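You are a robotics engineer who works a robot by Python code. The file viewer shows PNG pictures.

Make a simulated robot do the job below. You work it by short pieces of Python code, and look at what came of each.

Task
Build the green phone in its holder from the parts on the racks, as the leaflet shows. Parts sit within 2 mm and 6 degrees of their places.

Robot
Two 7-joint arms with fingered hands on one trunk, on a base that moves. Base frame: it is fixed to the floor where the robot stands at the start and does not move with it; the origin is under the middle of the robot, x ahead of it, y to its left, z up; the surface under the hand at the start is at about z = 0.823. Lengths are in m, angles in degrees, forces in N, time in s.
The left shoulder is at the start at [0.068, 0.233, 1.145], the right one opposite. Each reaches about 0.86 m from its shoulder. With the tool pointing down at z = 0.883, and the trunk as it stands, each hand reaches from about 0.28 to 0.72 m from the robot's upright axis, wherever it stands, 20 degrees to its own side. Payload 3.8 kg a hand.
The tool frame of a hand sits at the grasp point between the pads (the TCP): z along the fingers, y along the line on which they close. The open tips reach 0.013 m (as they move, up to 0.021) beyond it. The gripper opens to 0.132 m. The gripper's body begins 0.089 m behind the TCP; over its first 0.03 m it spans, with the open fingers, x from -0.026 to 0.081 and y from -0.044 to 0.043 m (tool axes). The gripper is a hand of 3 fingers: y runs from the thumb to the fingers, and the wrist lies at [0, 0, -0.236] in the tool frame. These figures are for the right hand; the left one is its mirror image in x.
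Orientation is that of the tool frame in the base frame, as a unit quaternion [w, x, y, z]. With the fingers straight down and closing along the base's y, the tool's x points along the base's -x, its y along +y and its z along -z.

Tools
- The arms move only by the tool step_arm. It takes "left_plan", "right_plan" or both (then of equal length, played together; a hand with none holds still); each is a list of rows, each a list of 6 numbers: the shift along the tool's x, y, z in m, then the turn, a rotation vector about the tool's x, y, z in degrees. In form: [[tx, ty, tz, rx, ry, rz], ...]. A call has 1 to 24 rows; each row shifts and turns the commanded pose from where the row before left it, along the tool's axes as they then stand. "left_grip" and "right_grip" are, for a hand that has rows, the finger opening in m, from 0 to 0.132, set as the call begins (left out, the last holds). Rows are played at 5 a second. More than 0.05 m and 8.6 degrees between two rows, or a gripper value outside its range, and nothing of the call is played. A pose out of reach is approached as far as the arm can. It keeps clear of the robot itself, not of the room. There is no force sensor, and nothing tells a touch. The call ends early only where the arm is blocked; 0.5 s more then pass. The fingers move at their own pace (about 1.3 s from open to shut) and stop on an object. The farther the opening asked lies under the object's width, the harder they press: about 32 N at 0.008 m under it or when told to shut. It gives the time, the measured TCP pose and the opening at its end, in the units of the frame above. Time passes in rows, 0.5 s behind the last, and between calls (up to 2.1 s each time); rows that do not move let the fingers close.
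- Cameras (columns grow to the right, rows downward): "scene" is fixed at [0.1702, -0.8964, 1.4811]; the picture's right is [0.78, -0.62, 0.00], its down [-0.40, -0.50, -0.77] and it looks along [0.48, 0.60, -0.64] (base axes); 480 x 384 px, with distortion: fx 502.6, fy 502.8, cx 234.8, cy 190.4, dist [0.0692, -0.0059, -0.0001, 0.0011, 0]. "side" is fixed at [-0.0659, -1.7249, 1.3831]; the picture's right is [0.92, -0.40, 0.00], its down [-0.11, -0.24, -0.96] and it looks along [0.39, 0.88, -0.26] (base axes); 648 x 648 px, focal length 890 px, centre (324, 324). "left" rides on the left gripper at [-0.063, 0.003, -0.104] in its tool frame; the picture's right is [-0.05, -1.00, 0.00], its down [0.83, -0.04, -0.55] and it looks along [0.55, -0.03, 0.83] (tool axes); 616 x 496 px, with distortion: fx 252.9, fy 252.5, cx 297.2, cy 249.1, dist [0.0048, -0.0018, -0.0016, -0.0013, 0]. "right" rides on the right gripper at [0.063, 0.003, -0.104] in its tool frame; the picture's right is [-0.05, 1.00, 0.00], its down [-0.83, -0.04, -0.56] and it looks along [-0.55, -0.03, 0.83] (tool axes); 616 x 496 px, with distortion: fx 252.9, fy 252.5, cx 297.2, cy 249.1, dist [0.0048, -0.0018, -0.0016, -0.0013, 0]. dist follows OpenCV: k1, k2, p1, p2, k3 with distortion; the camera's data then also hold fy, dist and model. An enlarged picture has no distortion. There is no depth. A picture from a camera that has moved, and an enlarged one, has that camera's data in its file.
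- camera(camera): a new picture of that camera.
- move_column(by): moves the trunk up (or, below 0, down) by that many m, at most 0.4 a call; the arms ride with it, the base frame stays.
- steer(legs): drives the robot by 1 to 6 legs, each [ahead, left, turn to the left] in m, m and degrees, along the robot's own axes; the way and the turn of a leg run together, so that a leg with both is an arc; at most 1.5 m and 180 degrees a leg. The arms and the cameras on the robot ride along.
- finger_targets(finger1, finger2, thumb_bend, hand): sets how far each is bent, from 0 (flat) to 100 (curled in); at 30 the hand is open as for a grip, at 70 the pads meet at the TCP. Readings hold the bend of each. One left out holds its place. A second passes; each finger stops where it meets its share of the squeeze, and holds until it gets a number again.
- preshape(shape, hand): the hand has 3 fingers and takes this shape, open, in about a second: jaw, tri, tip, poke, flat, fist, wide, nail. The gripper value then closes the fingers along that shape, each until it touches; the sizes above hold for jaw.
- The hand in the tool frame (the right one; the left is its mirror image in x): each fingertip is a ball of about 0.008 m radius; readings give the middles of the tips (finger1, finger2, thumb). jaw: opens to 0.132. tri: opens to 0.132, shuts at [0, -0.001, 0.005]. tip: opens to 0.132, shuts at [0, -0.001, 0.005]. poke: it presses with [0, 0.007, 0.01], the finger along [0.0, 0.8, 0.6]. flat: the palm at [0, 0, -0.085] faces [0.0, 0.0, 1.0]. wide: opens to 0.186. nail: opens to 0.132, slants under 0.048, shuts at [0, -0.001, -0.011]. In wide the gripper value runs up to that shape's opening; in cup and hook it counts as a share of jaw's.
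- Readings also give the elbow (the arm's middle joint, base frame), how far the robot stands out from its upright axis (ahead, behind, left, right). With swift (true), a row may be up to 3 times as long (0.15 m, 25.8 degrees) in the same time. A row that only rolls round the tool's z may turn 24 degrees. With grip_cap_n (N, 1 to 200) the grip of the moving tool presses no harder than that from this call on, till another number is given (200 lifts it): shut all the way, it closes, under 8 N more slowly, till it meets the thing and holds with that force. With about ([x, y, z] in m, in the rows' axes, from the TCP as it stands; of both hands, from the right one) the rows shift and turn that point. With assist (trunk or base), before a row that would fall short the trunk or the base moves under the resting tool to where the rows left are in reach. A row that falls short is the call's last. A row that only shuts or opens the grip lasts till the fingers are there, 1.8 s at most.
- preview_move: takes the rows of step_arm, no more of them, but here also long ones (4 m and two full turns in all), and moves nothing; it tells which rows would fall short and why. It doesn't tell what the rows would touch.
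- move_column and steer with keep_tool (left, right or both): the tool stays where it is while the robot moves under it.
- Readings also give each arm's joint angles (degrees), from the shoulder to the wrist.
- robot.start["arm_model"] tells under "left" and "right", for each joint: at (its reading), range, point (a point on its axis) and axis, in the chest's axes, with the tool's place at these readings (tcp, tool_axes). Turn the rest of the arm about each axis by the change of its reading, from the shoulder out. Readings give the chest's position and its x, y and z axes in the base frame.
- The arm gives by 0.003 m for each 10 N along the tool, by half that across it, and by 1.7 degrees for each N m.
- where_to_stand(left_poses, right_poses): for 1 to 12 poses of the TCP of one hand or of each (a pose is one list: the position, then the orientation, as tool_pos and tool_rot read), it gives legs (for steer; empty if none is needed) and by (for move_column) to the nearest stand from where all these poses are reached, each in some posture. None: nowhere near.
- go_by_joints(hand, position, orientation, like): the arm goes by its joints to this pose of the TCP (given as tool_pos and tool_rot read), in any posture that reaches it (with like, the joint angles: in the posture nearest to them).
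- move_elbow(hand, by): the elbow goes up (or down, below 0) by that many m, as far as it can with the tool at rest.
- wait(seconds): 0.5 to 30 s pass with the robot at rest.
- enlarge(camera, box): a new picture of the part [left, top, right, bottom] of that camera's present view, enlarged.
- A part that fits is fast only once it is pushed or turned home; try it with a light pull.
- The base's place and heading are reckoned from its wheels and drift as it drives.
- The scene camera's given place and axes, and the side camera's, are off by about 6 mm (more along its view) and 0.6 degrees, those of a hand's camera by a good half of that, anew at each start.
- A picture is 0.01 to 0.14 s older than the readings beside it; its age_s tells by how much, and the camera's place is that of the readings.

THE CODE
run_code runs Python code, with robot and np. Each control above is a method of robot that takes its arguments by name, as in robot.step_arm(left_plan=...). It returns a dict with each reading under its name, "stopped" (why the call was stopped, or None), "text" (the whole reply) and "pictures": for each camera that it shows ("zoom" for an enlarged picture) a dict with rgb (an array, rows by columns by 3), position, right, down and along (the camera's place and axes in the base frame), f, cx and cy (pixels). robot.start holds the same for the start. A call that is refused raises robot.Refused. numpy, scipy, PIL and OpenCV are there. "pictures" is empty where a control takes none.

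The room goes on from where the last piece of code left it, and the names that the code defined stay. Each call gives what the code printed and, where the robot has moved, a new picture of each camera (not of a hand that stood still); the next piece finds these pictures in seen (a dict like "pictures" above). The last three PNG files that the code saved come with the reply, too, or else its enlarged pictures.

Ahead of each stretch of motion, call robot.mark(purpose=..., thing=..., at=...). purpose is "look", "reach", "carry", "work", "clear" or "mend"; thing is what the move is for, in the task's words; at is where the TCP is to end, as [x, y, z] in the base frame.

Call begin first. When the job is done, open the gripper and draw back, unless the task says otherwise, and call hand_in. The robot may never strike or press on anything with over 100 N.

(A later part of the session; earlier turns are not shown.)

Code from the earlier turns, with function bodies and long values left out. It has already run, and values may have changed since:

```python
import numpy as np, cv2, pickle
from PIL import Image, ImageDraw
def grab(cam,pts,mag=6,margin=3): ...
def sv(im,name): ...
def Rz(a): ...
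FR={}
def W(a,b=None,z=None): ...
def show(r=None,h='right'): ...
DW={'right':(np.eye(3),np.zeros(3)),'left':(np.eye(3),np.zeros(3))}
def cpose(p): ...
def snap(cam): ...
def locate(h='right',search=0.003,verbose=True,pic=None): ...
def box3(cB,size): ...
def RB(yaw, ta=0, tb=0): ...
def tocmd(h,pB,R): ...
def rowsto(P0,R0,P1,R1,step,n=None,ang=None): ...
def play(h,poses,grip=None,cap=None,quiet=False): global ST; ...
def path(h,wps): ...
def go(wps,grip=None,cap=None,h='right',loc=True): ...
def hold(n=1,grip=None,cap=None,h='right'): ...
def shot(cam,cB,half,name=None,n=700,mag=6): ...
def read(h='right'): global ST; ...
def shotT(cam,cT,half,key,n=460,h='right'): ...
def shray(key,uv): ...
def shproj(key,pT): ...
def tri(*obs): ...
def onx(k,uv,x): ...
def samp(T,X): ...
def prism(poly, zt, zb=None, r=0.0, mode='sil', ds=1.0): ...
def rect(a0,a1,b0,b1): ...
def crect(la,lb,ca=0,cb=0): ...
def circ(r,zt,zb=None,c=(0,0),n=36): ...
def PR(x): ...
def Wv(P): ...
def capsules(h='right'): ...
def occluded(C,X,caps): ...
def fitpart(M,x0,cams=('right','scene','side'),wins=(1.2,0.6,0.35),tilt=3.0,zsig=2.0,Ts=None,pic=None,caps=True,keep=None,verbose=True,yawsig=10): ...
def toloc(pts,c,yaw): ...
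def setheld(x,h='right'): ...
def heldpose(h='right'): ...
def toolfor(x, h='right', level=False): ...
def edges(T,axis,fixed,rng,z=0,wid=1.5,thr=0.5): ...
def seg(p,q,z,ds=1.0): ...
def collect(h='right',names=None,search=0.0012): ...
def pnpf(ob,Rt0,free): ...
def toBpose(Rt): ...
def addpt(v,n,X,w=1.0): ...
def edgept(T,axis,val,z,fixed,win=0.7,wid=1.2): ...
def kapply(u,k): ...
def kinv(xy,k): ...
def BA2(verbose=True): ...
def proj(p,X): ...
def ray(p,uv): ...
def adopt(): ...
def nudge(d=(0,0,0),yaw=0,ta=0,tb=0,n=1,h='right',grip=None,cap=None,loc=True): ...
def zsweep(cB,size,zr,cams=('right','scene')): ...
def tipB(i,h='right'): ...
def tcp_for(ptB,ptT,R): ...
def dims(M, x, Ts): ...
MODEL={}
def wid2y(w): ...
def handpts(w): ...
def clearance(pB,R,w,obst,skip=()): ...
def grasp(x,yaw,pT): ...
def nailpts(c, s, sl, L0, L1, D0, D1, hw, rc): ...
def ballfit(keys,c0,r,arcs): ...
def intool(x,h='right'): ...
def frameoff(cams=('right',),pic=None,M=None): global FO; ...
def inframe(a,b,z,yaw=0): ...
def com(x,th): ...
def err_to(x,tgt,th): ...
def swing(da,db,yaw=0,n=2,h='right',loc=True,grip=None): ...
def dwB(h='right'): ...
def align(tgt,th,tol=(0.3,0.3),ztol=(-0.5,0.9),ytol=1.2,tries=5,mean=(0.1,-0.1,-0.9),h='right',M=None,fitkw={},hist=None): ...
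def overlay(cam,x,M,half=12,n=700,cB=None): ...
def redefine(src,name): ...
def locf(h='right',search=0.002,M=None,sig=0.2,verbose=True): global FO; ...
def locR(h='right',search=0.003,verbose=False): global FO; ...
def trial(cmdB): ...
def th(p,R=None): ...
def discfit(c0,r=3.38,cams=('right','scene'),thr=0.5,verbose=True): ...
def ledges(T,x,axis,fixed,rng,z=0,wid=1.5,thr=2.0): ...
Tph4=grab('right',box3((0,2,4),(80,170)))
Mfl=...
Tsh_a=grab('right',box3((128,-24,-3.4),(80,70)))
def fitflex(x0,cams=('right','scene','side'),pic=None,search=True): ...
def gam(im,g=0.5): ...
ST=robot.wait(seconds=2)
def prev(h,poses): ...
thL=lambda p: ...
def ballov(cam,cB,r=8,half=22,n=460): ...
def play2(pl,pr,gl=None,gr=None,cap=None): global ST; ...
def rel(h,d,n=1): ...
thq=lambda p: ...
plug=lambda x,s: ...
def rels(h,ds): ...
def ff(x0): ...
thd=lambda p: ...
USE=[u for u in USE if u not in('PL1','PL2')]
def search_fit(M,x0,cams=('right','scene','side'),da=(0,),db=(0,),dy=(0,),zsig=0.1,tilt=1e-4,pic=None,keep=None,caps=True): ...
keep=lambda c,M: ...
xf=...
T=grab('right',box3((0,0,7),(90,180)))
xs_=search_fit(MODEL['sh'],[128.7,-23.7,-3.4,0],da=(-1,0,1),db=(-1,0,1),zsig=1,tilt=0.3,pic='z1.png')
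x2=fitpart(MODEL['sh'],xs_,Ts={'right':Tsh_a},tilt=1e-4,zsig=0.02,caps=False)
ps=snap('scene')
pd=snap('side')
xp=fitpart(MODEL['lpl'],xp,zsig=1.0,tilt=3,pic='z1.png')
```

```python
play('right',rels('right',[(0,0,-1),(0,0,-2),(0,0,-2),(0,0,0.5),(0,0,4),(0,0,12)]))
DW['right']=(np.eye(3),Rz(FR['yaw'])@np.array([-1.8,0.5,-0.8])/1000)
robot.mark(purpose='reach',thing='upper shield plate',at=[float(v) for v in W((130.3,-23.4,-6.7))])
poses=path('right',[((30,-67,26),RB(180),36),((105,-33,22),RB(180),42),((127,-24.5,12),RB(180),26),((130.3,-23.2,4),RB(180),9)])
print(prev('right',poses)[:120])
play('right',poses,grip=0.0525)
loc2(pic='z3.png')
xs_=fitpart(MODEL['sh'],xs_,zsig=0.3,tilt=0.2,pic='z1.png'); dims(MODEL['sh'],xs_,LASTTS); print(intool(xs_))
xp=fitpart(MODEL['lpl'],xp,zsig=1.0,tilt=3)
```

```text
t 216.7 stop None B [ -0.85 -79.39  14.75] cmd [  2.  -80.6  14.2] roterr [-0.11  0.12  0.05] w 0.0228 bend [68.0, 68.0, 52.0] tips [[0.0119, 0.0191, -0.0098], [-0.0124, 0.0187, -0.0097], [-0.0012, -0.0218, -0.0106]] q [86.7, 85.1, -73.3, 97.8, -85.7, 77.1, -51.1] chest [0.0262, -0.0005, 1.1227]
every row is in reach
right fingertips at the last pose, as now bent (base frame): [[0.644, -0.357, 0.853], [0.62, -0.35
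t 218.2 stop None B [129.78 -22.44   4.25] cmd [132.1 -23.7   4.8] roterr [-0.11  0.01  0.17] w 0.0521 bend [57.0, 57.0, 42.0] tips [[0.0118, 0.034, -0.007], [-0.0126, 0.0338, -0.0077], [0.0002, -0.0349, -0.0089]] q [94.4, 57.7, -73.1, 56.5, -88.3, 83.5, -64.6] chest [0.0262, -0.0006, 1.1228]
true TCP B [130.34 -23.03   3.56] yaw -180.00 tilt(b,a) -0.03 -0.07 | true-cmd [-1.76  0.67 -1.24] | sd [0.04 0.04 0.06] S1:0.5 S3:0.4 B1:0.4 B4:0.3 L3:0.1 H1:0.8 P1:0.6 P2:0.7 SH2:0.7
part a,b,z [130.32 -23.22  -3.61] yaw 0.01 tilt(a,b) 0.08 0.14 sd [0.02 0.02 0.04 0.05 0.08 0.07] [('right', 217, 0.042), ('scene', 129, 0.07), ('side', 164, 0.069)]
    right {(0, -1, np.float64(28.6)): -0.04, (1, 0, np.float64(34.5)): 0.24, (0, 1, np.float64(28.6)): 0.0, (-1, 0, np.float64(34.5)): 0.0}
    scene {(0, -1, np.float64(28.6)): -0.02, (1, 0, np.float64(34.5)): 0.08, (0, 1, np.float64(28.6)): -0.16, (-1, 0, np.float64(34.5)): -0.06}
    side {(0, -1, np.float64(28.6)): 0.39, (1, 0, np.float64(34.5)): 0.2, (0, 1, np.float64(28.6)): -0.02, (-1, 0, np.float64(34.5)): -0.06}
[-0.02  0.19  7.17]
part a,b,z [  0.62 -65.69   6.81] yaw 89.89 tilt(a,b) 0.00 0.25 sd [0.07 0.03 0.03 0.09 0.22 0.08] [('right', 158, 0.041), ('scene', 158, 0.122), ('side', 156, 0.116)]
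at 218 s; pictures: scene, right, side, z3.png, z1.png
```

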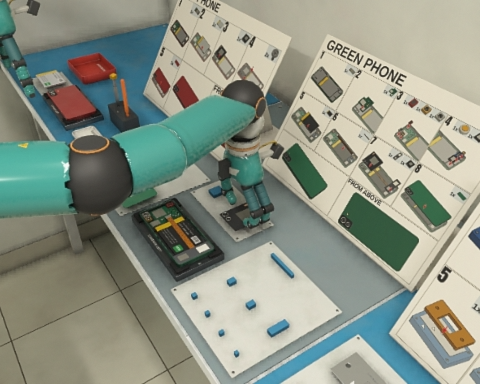

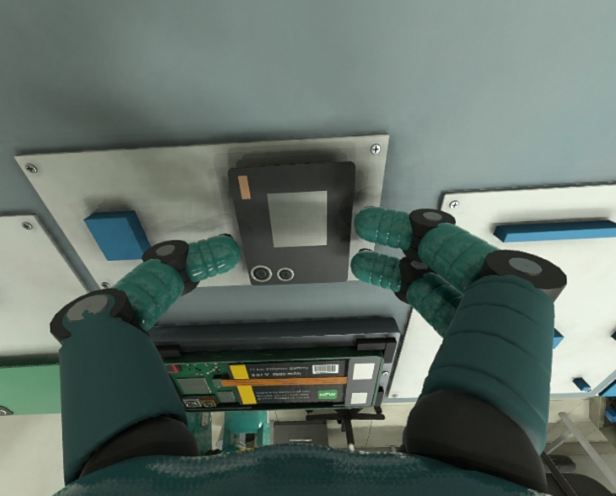

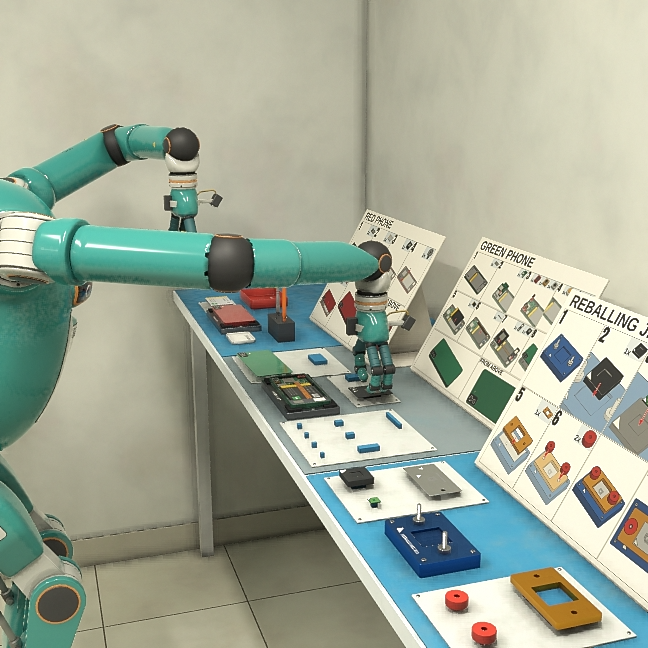

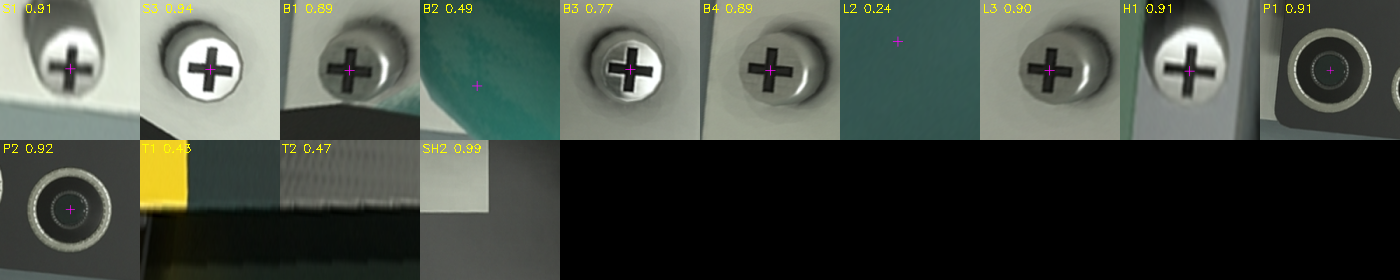

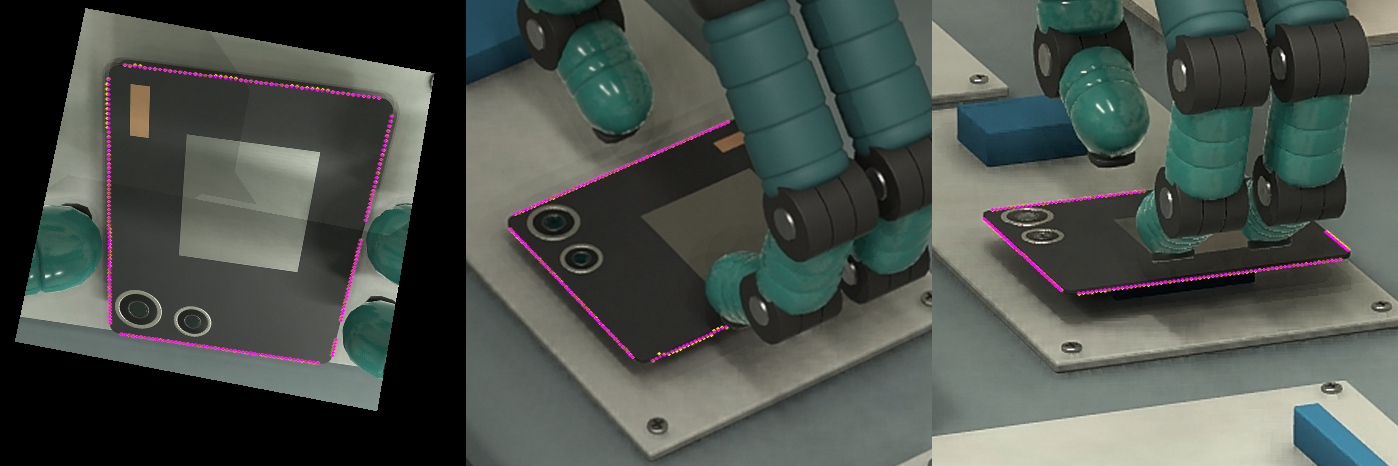

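```python
play('right',rels('right',[(0,-0.6,-4),(0,-0.6,-7.2),(0,-0.6,-9.2),(0,-0.6,-10.7)]))
loc2()
xs_=fitpart(MODEL['sh'],xs_,zsig=0.5,tilt=2); print(intool(xs_))
sv(np.hstack([gam(shot('right',(130,5,-3),14)),gam(shot('right',(130,-52,-3),22))]),'z1.png')
sv(np.hstack([gam(shot('side',(124,-52,-3),20)),gam(shot('scene',(124,-52,-3),20))]),'z2.png')
```

```text
t 219.2 stop None B [129.73 -24.86  -5.95] cmd [132.1 -24.3  -5.9] roterr [-0.11  0.12  0.17] w 0.0521 bend [57.0, 57.0, 42.0] tips [[0.0127, 0.0341, -0.0074], [-0.0126, 0.0338, -0.0077], [0.0002, -0.0349, -0.0089]] q [93.5, 57.3, -73.2, 56.2, -88.6, 82.4, -64.8] chest [0.0261, -0.0006, 1.1228]
true TCP B [130.67 -23.23  -6.64] yaw -179.82 tilt(b,a) -0.26 -0.34 | true-cmd [-1.43  1.07 -0.74] | sd [0.05 0.04 0.06] S1:1.7 S3:3.9 B4:1.7 L3:2.9 H1:1.6 P1:1.3 P2:1.2 SH2:3.7
part a,b,z [130.14 -23.34  -4.01] yaw -0.13 tilt(a,b) -0.01 0.72 sd [0.03 0.04 0.06 0.07 0.11 0.1 ] [('right', 181, 0.046), ('scene', 114, 0.13), ('side', 95, 0.098)]
[-0.51  0.13 -2.64]
at 219 s; pictures: scene, right, side, z1.png, z2.png
```

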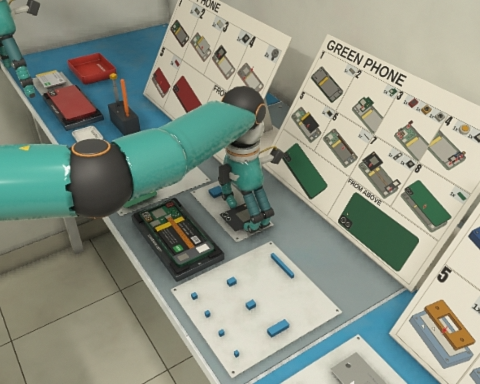

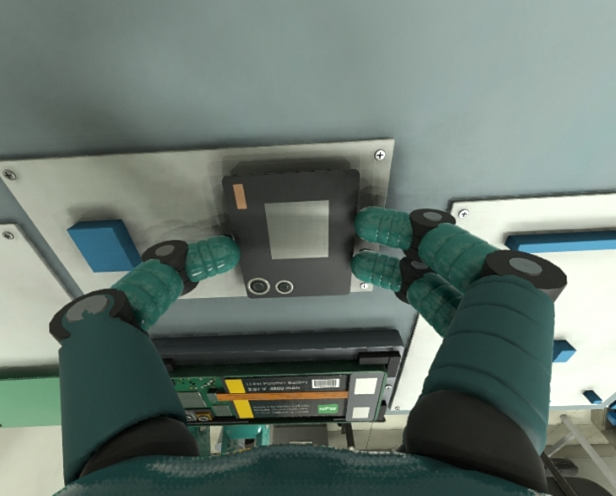

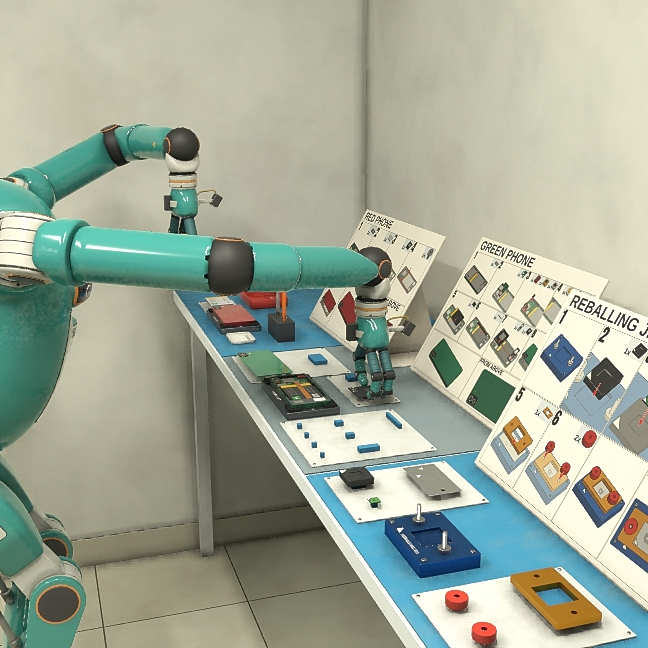

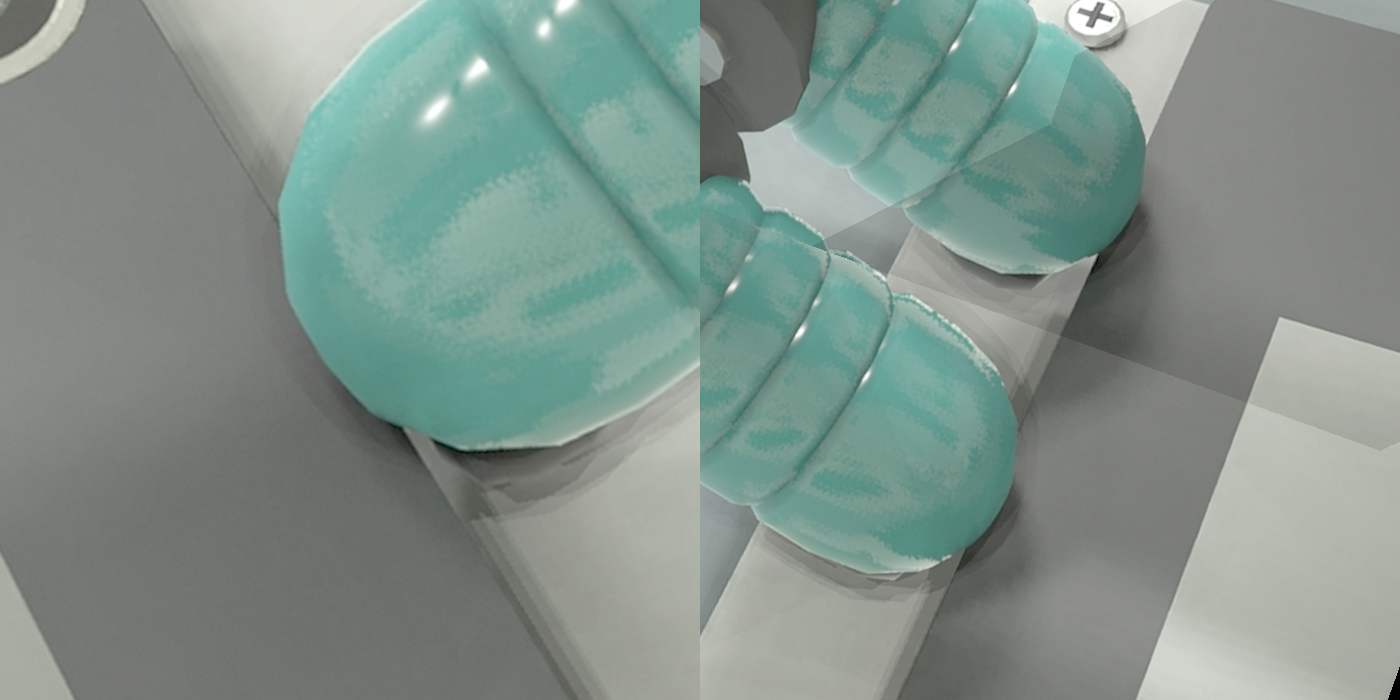

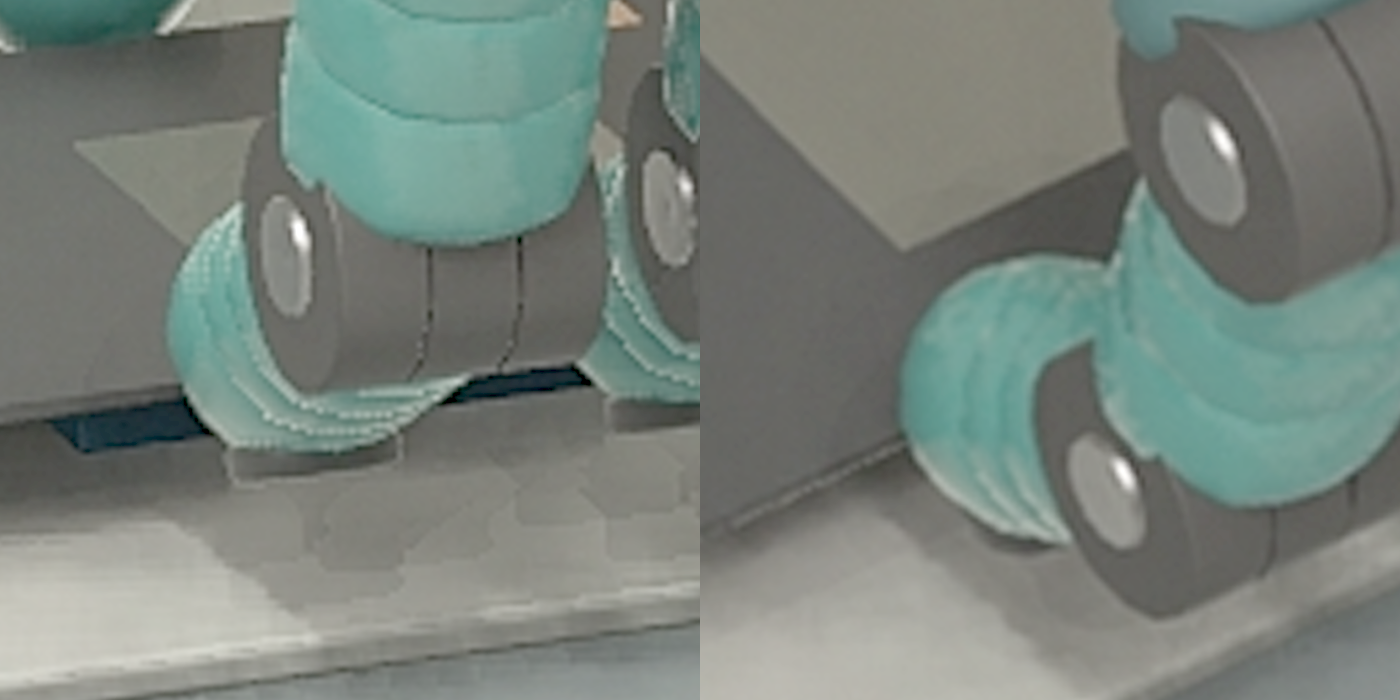

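```python
USE=[u for u in USE if u not in('P1','P2','SH2')]
loc2(verbose=True)
hold(1,grip=0,cap=5)
loc2()
xh=fitpart(MODEL['sh'],xs_+[0,0,1.0,0,0,0],zsig=2,tilt=3,wins=(1.5,0.8,0.4),pic='z1.png'); print(intool(xh))
sv(np.hstack([gam(shot('right',(130,5,-3),14)),gam(shot('side',(124,-52,-3),20))]),'z2.png')
```

```text
true TCP B [130.37 -23.84  -6.79] yaw -179.99 tilt(b,a) -0.15 -0.03 | true-cmd [-1.73  0.46 -0.89] | sd [0.04 0.05 0.06] S1:0.1 S3:0.1 B2:0.3 B3:0.4 B4:0.2 L3:0.3 H1:0.2
t 219.9 stop None B [129.7  -24.56  -5.65] cmd [132.1 -24.3  -5.9] roterr [-0.11  0.12  0.17] w 0.0504 bend [59.0, 59.0, 42.0] tips [[0.0118, 0.0321, -0.0091], [-0.0125, 0.032, -0.0086], [0.001, -0.0339, -0.01]] q [93.6, 57.3, -73.2, 56.2, -88.5, 82.4, -64.8] chest [0.0261, -0.0005, 1.1228]
true TCP B [130.33 -23.66  -6.74] yaw -179.98 tilt(b,a) -0.14 -0.03 | true-cmd [-1.77  0.64 -0.84] | sd [0.04 0.06 0.07] S1:0.2 S3:0.1 B3:0.3 B4:0.2 L3:0.2 H1:0.3
part a,b,z [130.04 -23.32  -3.45] yaw 0.00 tilt(a,b) 1.37 0.44 sd [0.03 0.04 0.06 0.07 0.11 0.1 ] [('right', 179, 0.056), ('scene', 108, 0.102), ('side', 95, 0.111)]
[-0.29 -0.34 -3.3 ]
at 220 s; pictures: scene, side, z1.png, z2.png
```

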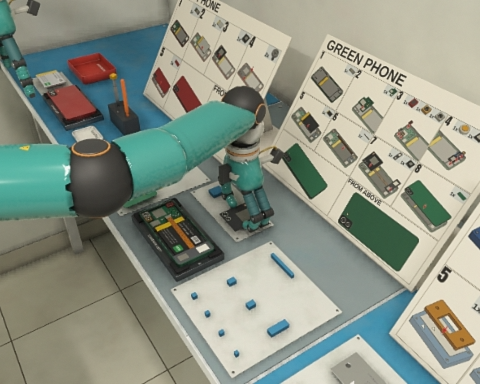

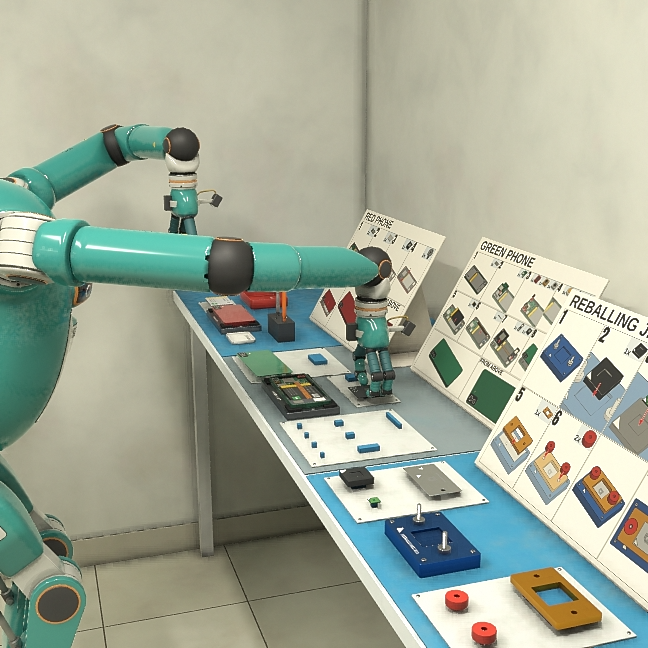

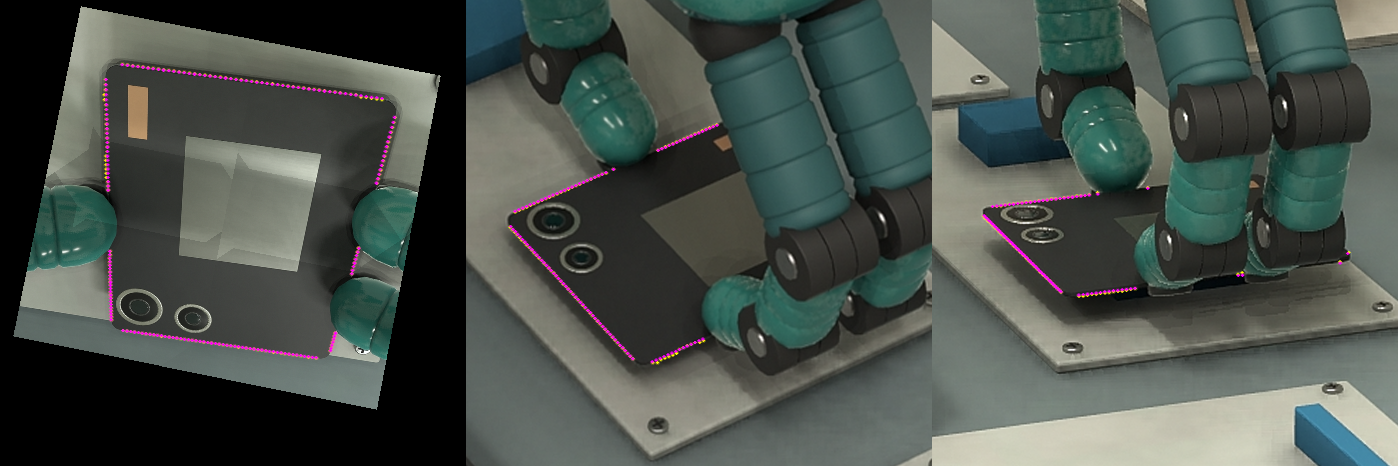

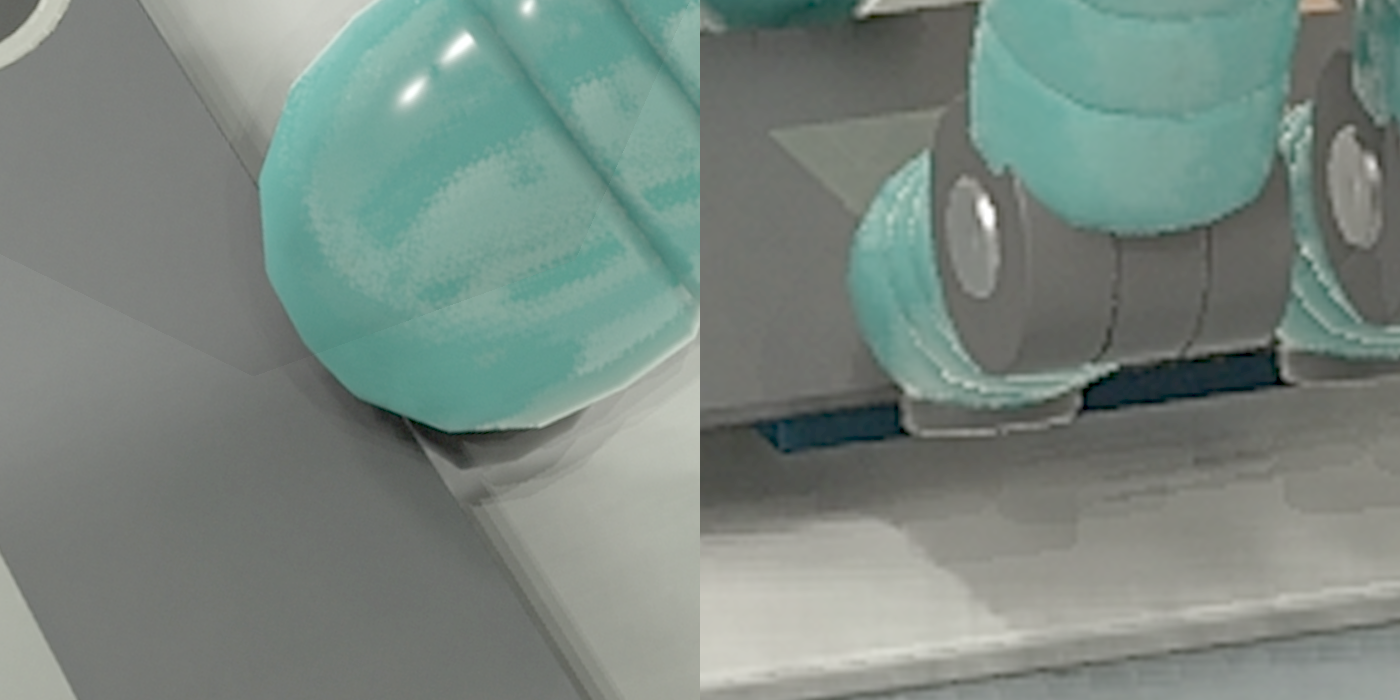

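```python
robot.mark(purpose='carry',thing='upper shield plate',at=[float(v) for v in W((0.2,51.5,6))])
play('right',rels('right',[(0,0,1.5),(0,0,4),(0,0,8)]))
loc2()
xh2=search_fit(MODEL['sh'],xh+[0,0,8,0,0,0],da=(-1,0,1),zsig=2,tilt=3,pic='z1.png'); print(intool(xh2))
sv(np.hstack([gam(shot('right',(130,5,5),14)),gam(shot('side',(124,-52,5),20))]),'z2.png')
```

```text
t 221.0 stop None B [129.05 -23.12  -0.25] cmd [132.1 -24.3   2.1] roterr [-0.11  0.12  0.17] w 0.0409 bend [62.0, 62.0, 46.0] tips [[0.012, 0.0295, -0.0111], [-0.0118, 0.0292, -0.011], [0.0007, -0.029, -0.0116]] q [94.1, 57.7, -73.1, 56.8, -88.4, 83.1, -64.5] chest [0.0262, -0.0006, 1.1227]
true TCP B [130.08 -23.46   0.43] yaw -179.98 tilt(b,a) -0.13 -0.04 | true-cmd [-2.02  0.84 -1.67] | sd [0.04 0.06 0.07] S3:0.3 B1:0.1 B3:0.2 B4:0.2 L3:0.2 H1:0.5
part a,b,z [132.68 -24.34   4.39] yaw -0.67 tilt(a,b) 2.30 -0.16 sd [0.07 0.08 0.12 0.12 0.18 0.29] [('right', 82, 0.017), ('scene', 30, 0.336), ('side', 62, 0.127)]
[ 2.6   0.88 -3.95]
at 222 s; pictures: scene, right, side, z1.png, z2.png
```

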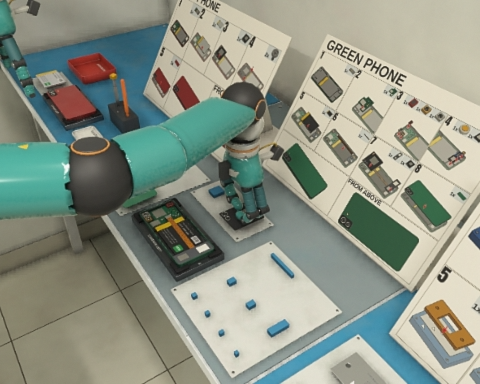

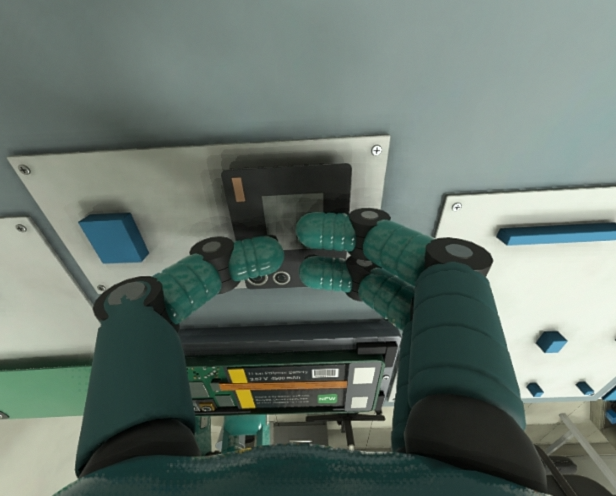

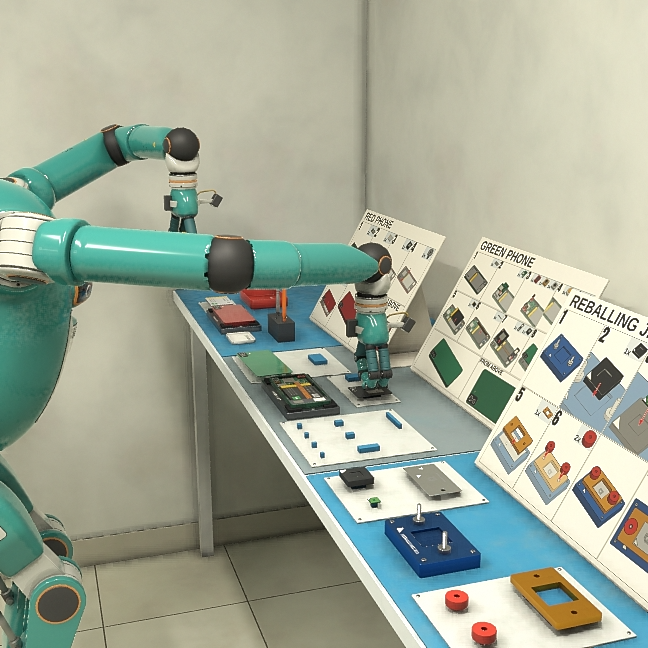

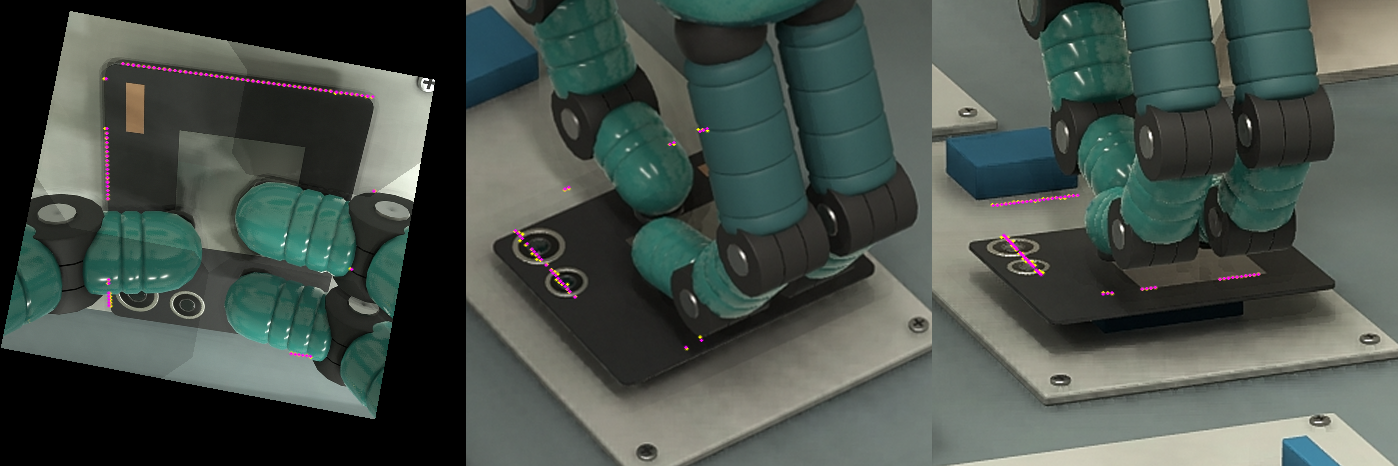

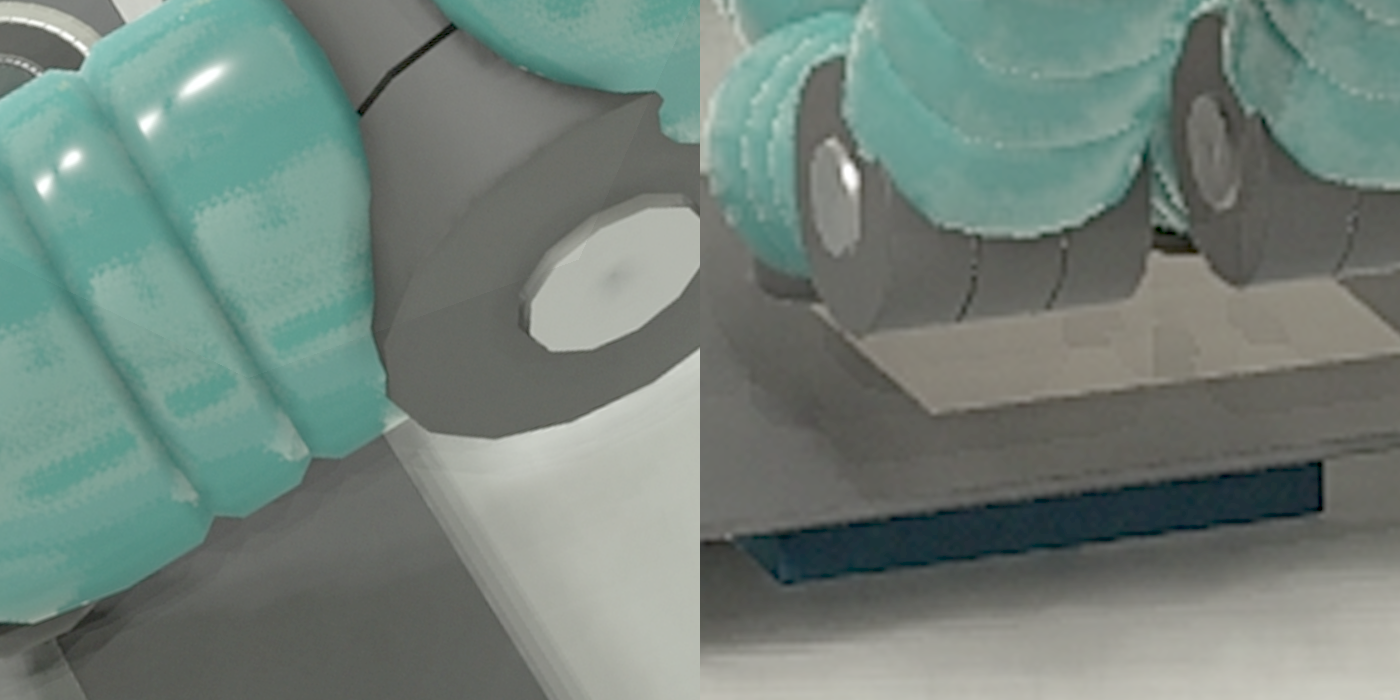

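```python
print(ST['right_width'])
xs_=search_fit(MODEL['sh'],[130.2,-23.3,-3.6,0,0,0],da=(-1.5,0,1.5),db=(-1.5,0,1.5),zsig=0.3,tilt=1,pic='z1.png',caps=False)
```

```text
0.0409
part a,b,z [130.33 -21.56  -3.62] yaw 0.26 tilt(a,b) 0.09 0.14 sd [0.03 0.03 0.04 0.07 0.09 0.07] [('right', 172, 0.079), ('scene', 182, 0.098), ('side', 207, 0.106)]
at 222 s; pictures: z1.png
```

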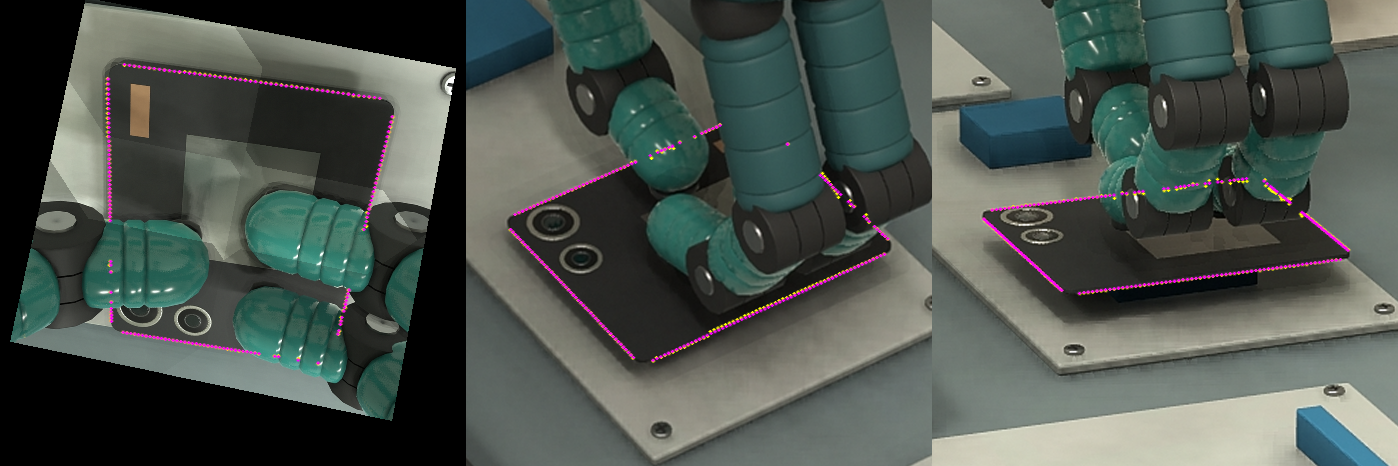

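```python
DW['right']=(np.eye(3),Rz(FR['yaw'])@np.array([-1.8,0.6,-0.9])/1000)
robot.mark(purpose='mend',thing='upper shield plate',at=[float(v) for v in W((130.3,-21.6,2.5))])
go([((130.3,-22.5,19),RB(147),6)],loc=False)
ST=robot.preshape(shape='jaw',hand='right'); show(ST)
go([((130.3,-21.6,17),RB(98),20),((130.3,-21.6,13),RB(90.26),10)],grip=0.076,cap=200,loc=False)
loc2()
xs_=fitpart(MODEL['sh'],xs_,zsig=0.3,tilt=0.2,pic='z1.png'); dims(MODEL['sh'],xs_,LASTTS); print(intool(xs_))
```

```text
t 223.7 stop None B [129.58 -22.37  19.45] cmd [132.1 -23.1  19.9] roterr [-0.07  0.15  0.25] w 0.0001 bend [77.0, 77.0, 89.0] tips [[0.0126, 0.0033, -0.0124], [-0.0121, 0.0035, -0.0118], [0.0002, -0.0065, -0.0127]] q [96.4, 58.3, -74.9, 56.9, -86.7, 84.0, -31.2] chest [0.0248, 0.0005, 1.1247]
t 224.6 stop None B [129.5  -22.58  19.45] cmd [132.1 -23.1  19.9] roterr [0.  0.  0.1] w 0.125 bend [32.0, 32.0, 33.0] tips [[0.0123, 0.0704, 0.007], [-0.0119, 0.071, 0.0063], [-0.0005, -0.0706, 0.0052]] q [96.3, 58.3, -74.8, 56.9, -86.7, 84.1, -31.4] chest [0.0248, 0.0005, 1.1247]
t 226.6 stop None B [128.82 -21.84  13.15] cmd [132.1 -22.2  13.9] roterr [-0.08  0.08  0.1 ] w 0.075 bend [47.0, 47.0, 47.0] tips [[0.0121, 0.0444, 0.0053], [-0.012, 0.0461, 0.0057], [0.0001, -0.0476, 0.0039]] q [95.9, 58.2, -75.0, 57.1, -86.8, 83.4, 25.5] chest [0.0248, 0.0005, 1.1247]
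true TCP B [130.08 -22.1   12.87] yaw 90.22 tilt(b,a) -0.04 -0.08 | true-cmd [-2.02  0.1  -1.03] | sd [0.06 0.04 0.09] S3:0.8 B1:0.9 B2:0.9 B3:0.5 B4:0.6 L3:0.6
part a,b,z [130.27 -21.51  -3.61] yaw -0.09 tilt(a,b) 0.03 -0.24 sd [0.03 0.03 0.04 0.06 0.06 0.09] [('right', 226, 0.056), ('scene', 167, 0.104), ('side', 189, 0.087)]
    right {(0, -1, np.float64(28.6)): -0.04, (1, 0, np.float64(34.5)): 0.06, (0, 1, np.float64(28.6)): -0.06, (-1, 0, np.float64(34.5)): 0.08}
    scene {(0, -1, np.float64(28.6)): 0.39, (1, 0, np.float64(34.5)): -0.06, (0, 1, np.float64(28.6)): -0.24, (-1, 0, np.float64(34.5)): -0.12}
    side {(0, -1, np.float64(28.6)): 0.48, (1, 0, np.float64(34.5)): -0.06, (0, 1, np.float64(28.6)): -0.3, (-1, 0, np.float64(34.5)): -0.04}
[-0.61 -0.19 16.48]
at 227 s; pictures: scene, right, side, z1.png
```

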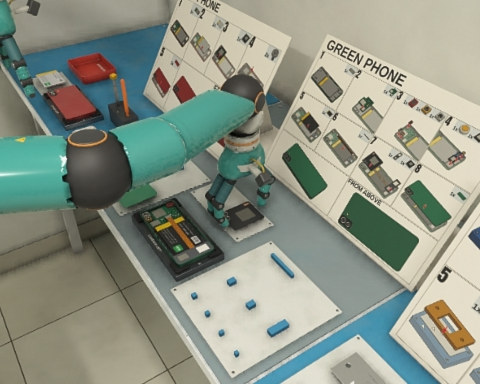

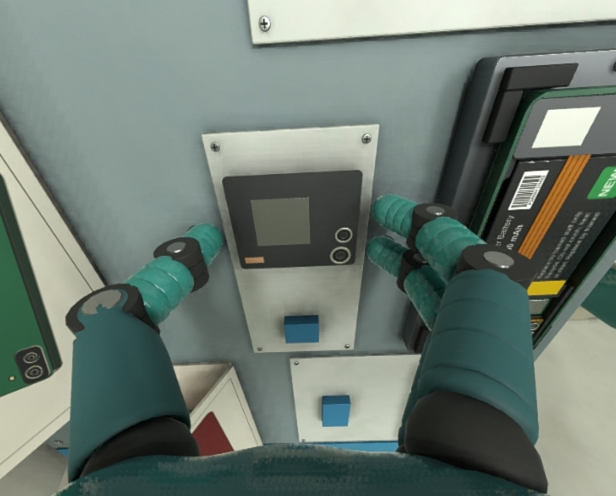

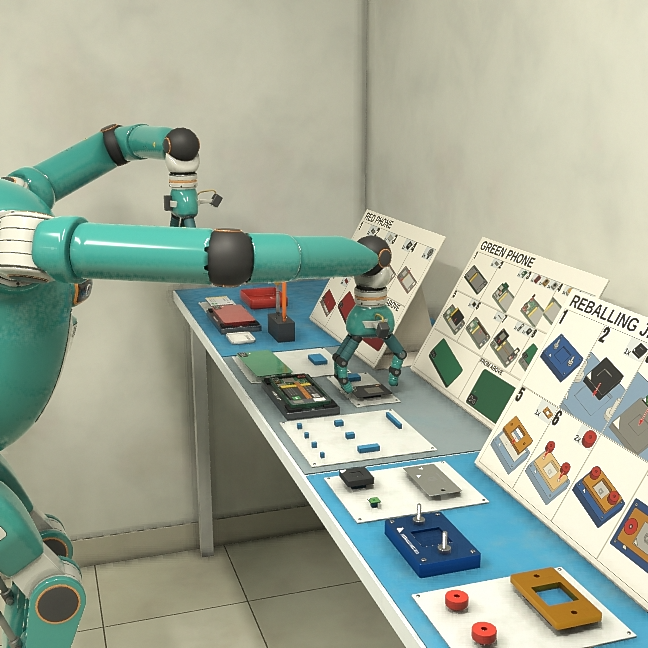

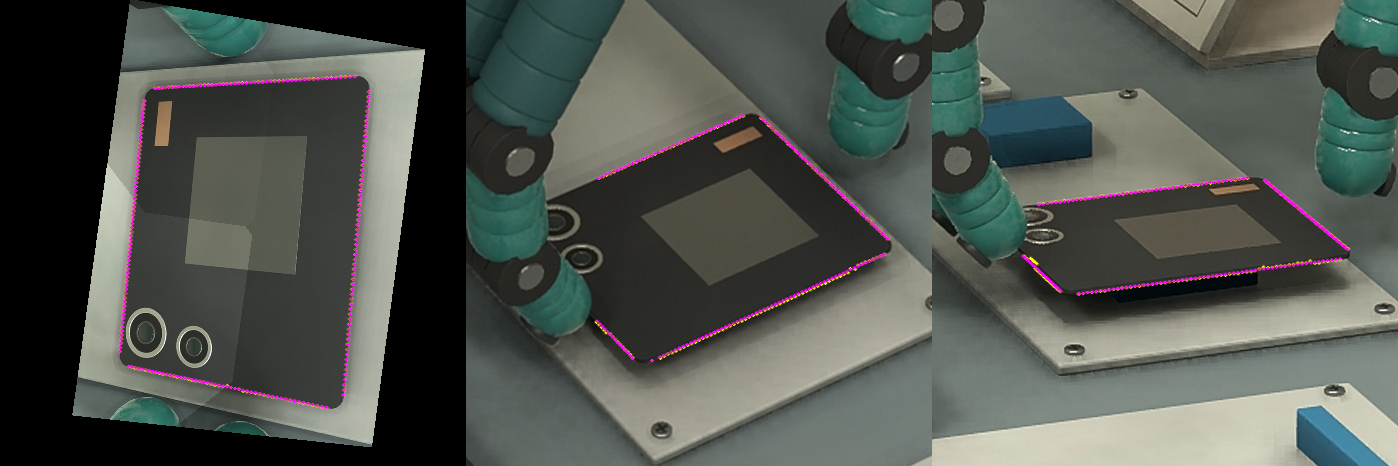

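```python
play('right',rels('right',[(-0.3,-3.5,-3),(-0.4,-5.2,-6.5),(-0.4,-5.2,-9),(-0.4,-5.2,-10.4)]))
loc2()
xs_=fitpart(MODEL['sh'],xs_,zsig=0.3,tilt=0.2); print(intool(xs_))
sv(np.hstack([gam(shot('side',(92,-32,-3),20)),gam(shot('side',(168,-27,-3),20))]),'z2.png')
```

```text
t 227.7 stop None B [129.66 -27.08   3.95] cmd [131.7 -27.4   3.5] roterr [-0.08  0.08  0.1 ] w 0.0756 bend [47.0, 47.0, 47.0] tips [[0.0115, 0.046, 0.0047], [-0.0118, 0.0461, 0.005], [0.0001, -0.0476, 0.0039]] q [94.9, 58.0, -75.1, 56.2, -86.9, 82.5, 24.5] chest [0.0248, 0.0005, 1.1247]
true TCP B [130.63 -27.35   2.8 ] yaw 90.28 tilt(b,a) -0.03 -0.09 | true-cmd [-1.07  0.05 -0.7 ] | sd [0.04 0.04 0.09] S3:0.7 B1:0.7 B2:0.8 B3:0.4 B4:0.5 L3:0.5
part a,b,z [130.26 -21.53  -3.56] yaw -0.06 tilt(a,b) -0.05 -0.23 sd [0.04 0.04 0.05 0.07 0.06 0.09] [('right', 226, 0.057), ('scene', 166, 0.105), ('side', 179, 0.079)]
[-5.83  0.35  6.35]
at 228 s; pictures: scene, right, side, z2.png
```

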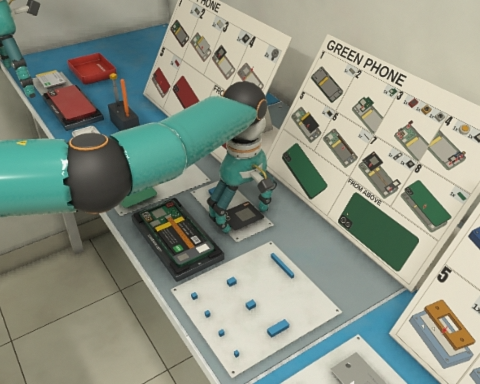

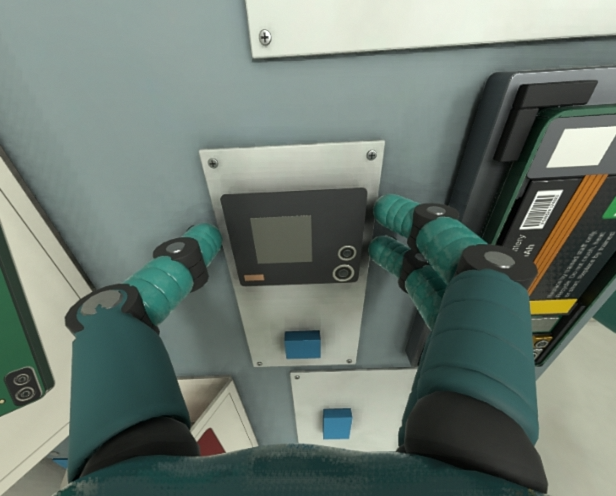

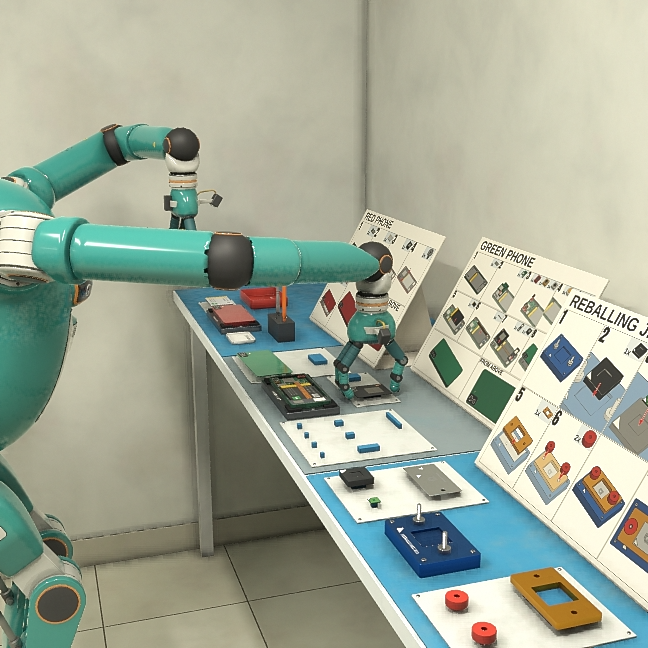

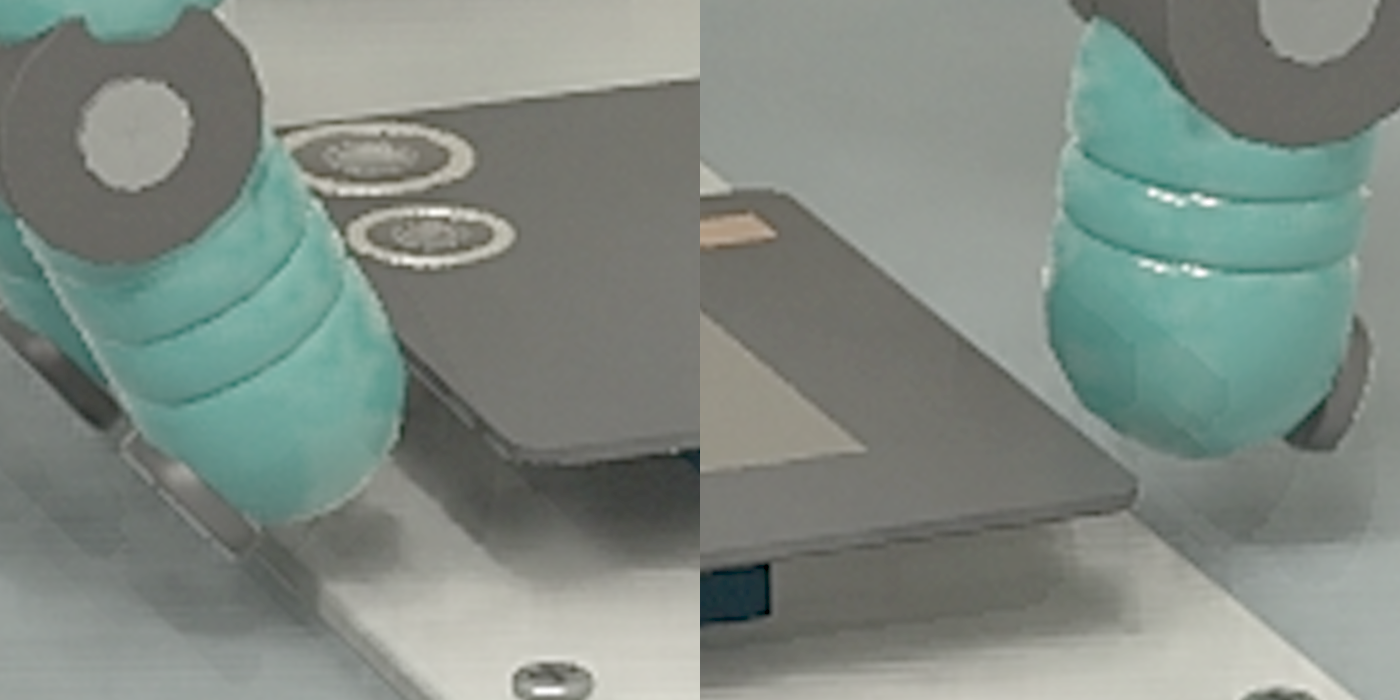

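```python
hold(1,grip=0,cap=6)
loc2()
xh=fitpart(MODEL['sh'],xs_,zsig=2,tilt=3,wins=(1.5,0.8,0.4)); print(intool(xh))
if ST['right_width']>0.06:
    robot.mark(purpose='carry',thing='upper shield plate',at=[float(v) for v in W((0.2,45.5,17))])
    play('right',rels('right',[(0,0,1.5),(0,0,4),(0,0,8)]))
    loc2()
    xh2=search_fit(MODEL['sh'],xh+[0,0,7.6,0,0,0],da=(-1,0,1),zsig=2,tilt=3,pic='z1.png'); print(intool(xh2))
```

```text
t 228.9 stop None B [129.58 -27.29   5.95] cmd [131.7 -27.4   3.5] roterr [0.08 0.08 0.1 ] w 0.0632 bend [51.0, 51.0, 51.0] tips [[0.0122, 0.0395, 0.0042], [-0.012, 0.0395, 0.0056], [0.0004, -0.0412, 0.0034]] q [95.0, 58.0, -75.1, 56.2, -86.9, 82.5, 24.6] chest [0.0246, 0.0006, 1.1248]
true TCP B [130.7  -26.94   3.84] yaw 90.29 tilt(b,a) -0.11 -0.08 | true-cmd [-1.    0.46  0.34] | sd [0.04 0.04 0.09] S3:0.7 B1:0.7 B2:0.9 B3:0.4 B4:0.6 L3:0.5
part a,b,z [130.99 -21.24  -3.69] yaw 0.07 tilt(a,b) 0.07 -0.12 sd [0.05 0.04 0.05 0.07 0.06 0.11] [('right', 183, 0.034), ('scene', 142, 0.117), ('side', 146, 0.068)]
[-5.7  -0.31  7.52]
t 230.0 stop None B [128.81 -27.57  10.55] cmd [131.7 -27.4  11.5] roterr [-0.08  0.08  0.1 ] w 0.0479 bend [56.0, 56.0, 56.0] tips [[0.0119, 0.0309, 0.0033], [-0.0125, 0.0309, 0.0035], [0.0005, -0.0309, 0.0033]] q [95.4, 58.3, -75.0, 56.7, -86.8, 83.1, 24.8] chest [0.0248, 0.0005, 1.1247]
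true TCP B [130.3  -26.85   9.8 ] yaw 90.33 tilt(b,a) 0.04 -0.09 | true-cmd [-1.4   0.55 -1.7 ] | sd [0.04 0.04 0.1 ] S3:1.1 B1:0.5 B2:0.5 B3:0.5 B4:1.4 L2:2.2 L3:1.5
part a,b,z [130.19 -23.22   5.13] yaw 0.95 tilt(a,b) 4.25 0.36 sd [0.19 0.07 0.12 0.18 0.19 0.31] [('right', 36, 0.058), ('scene', 31, 0.195), ('side', 57, 0.056)]
[-3.64  0.08  4.66]
at 230 s; pictures: scene, right, side, z1.png
```

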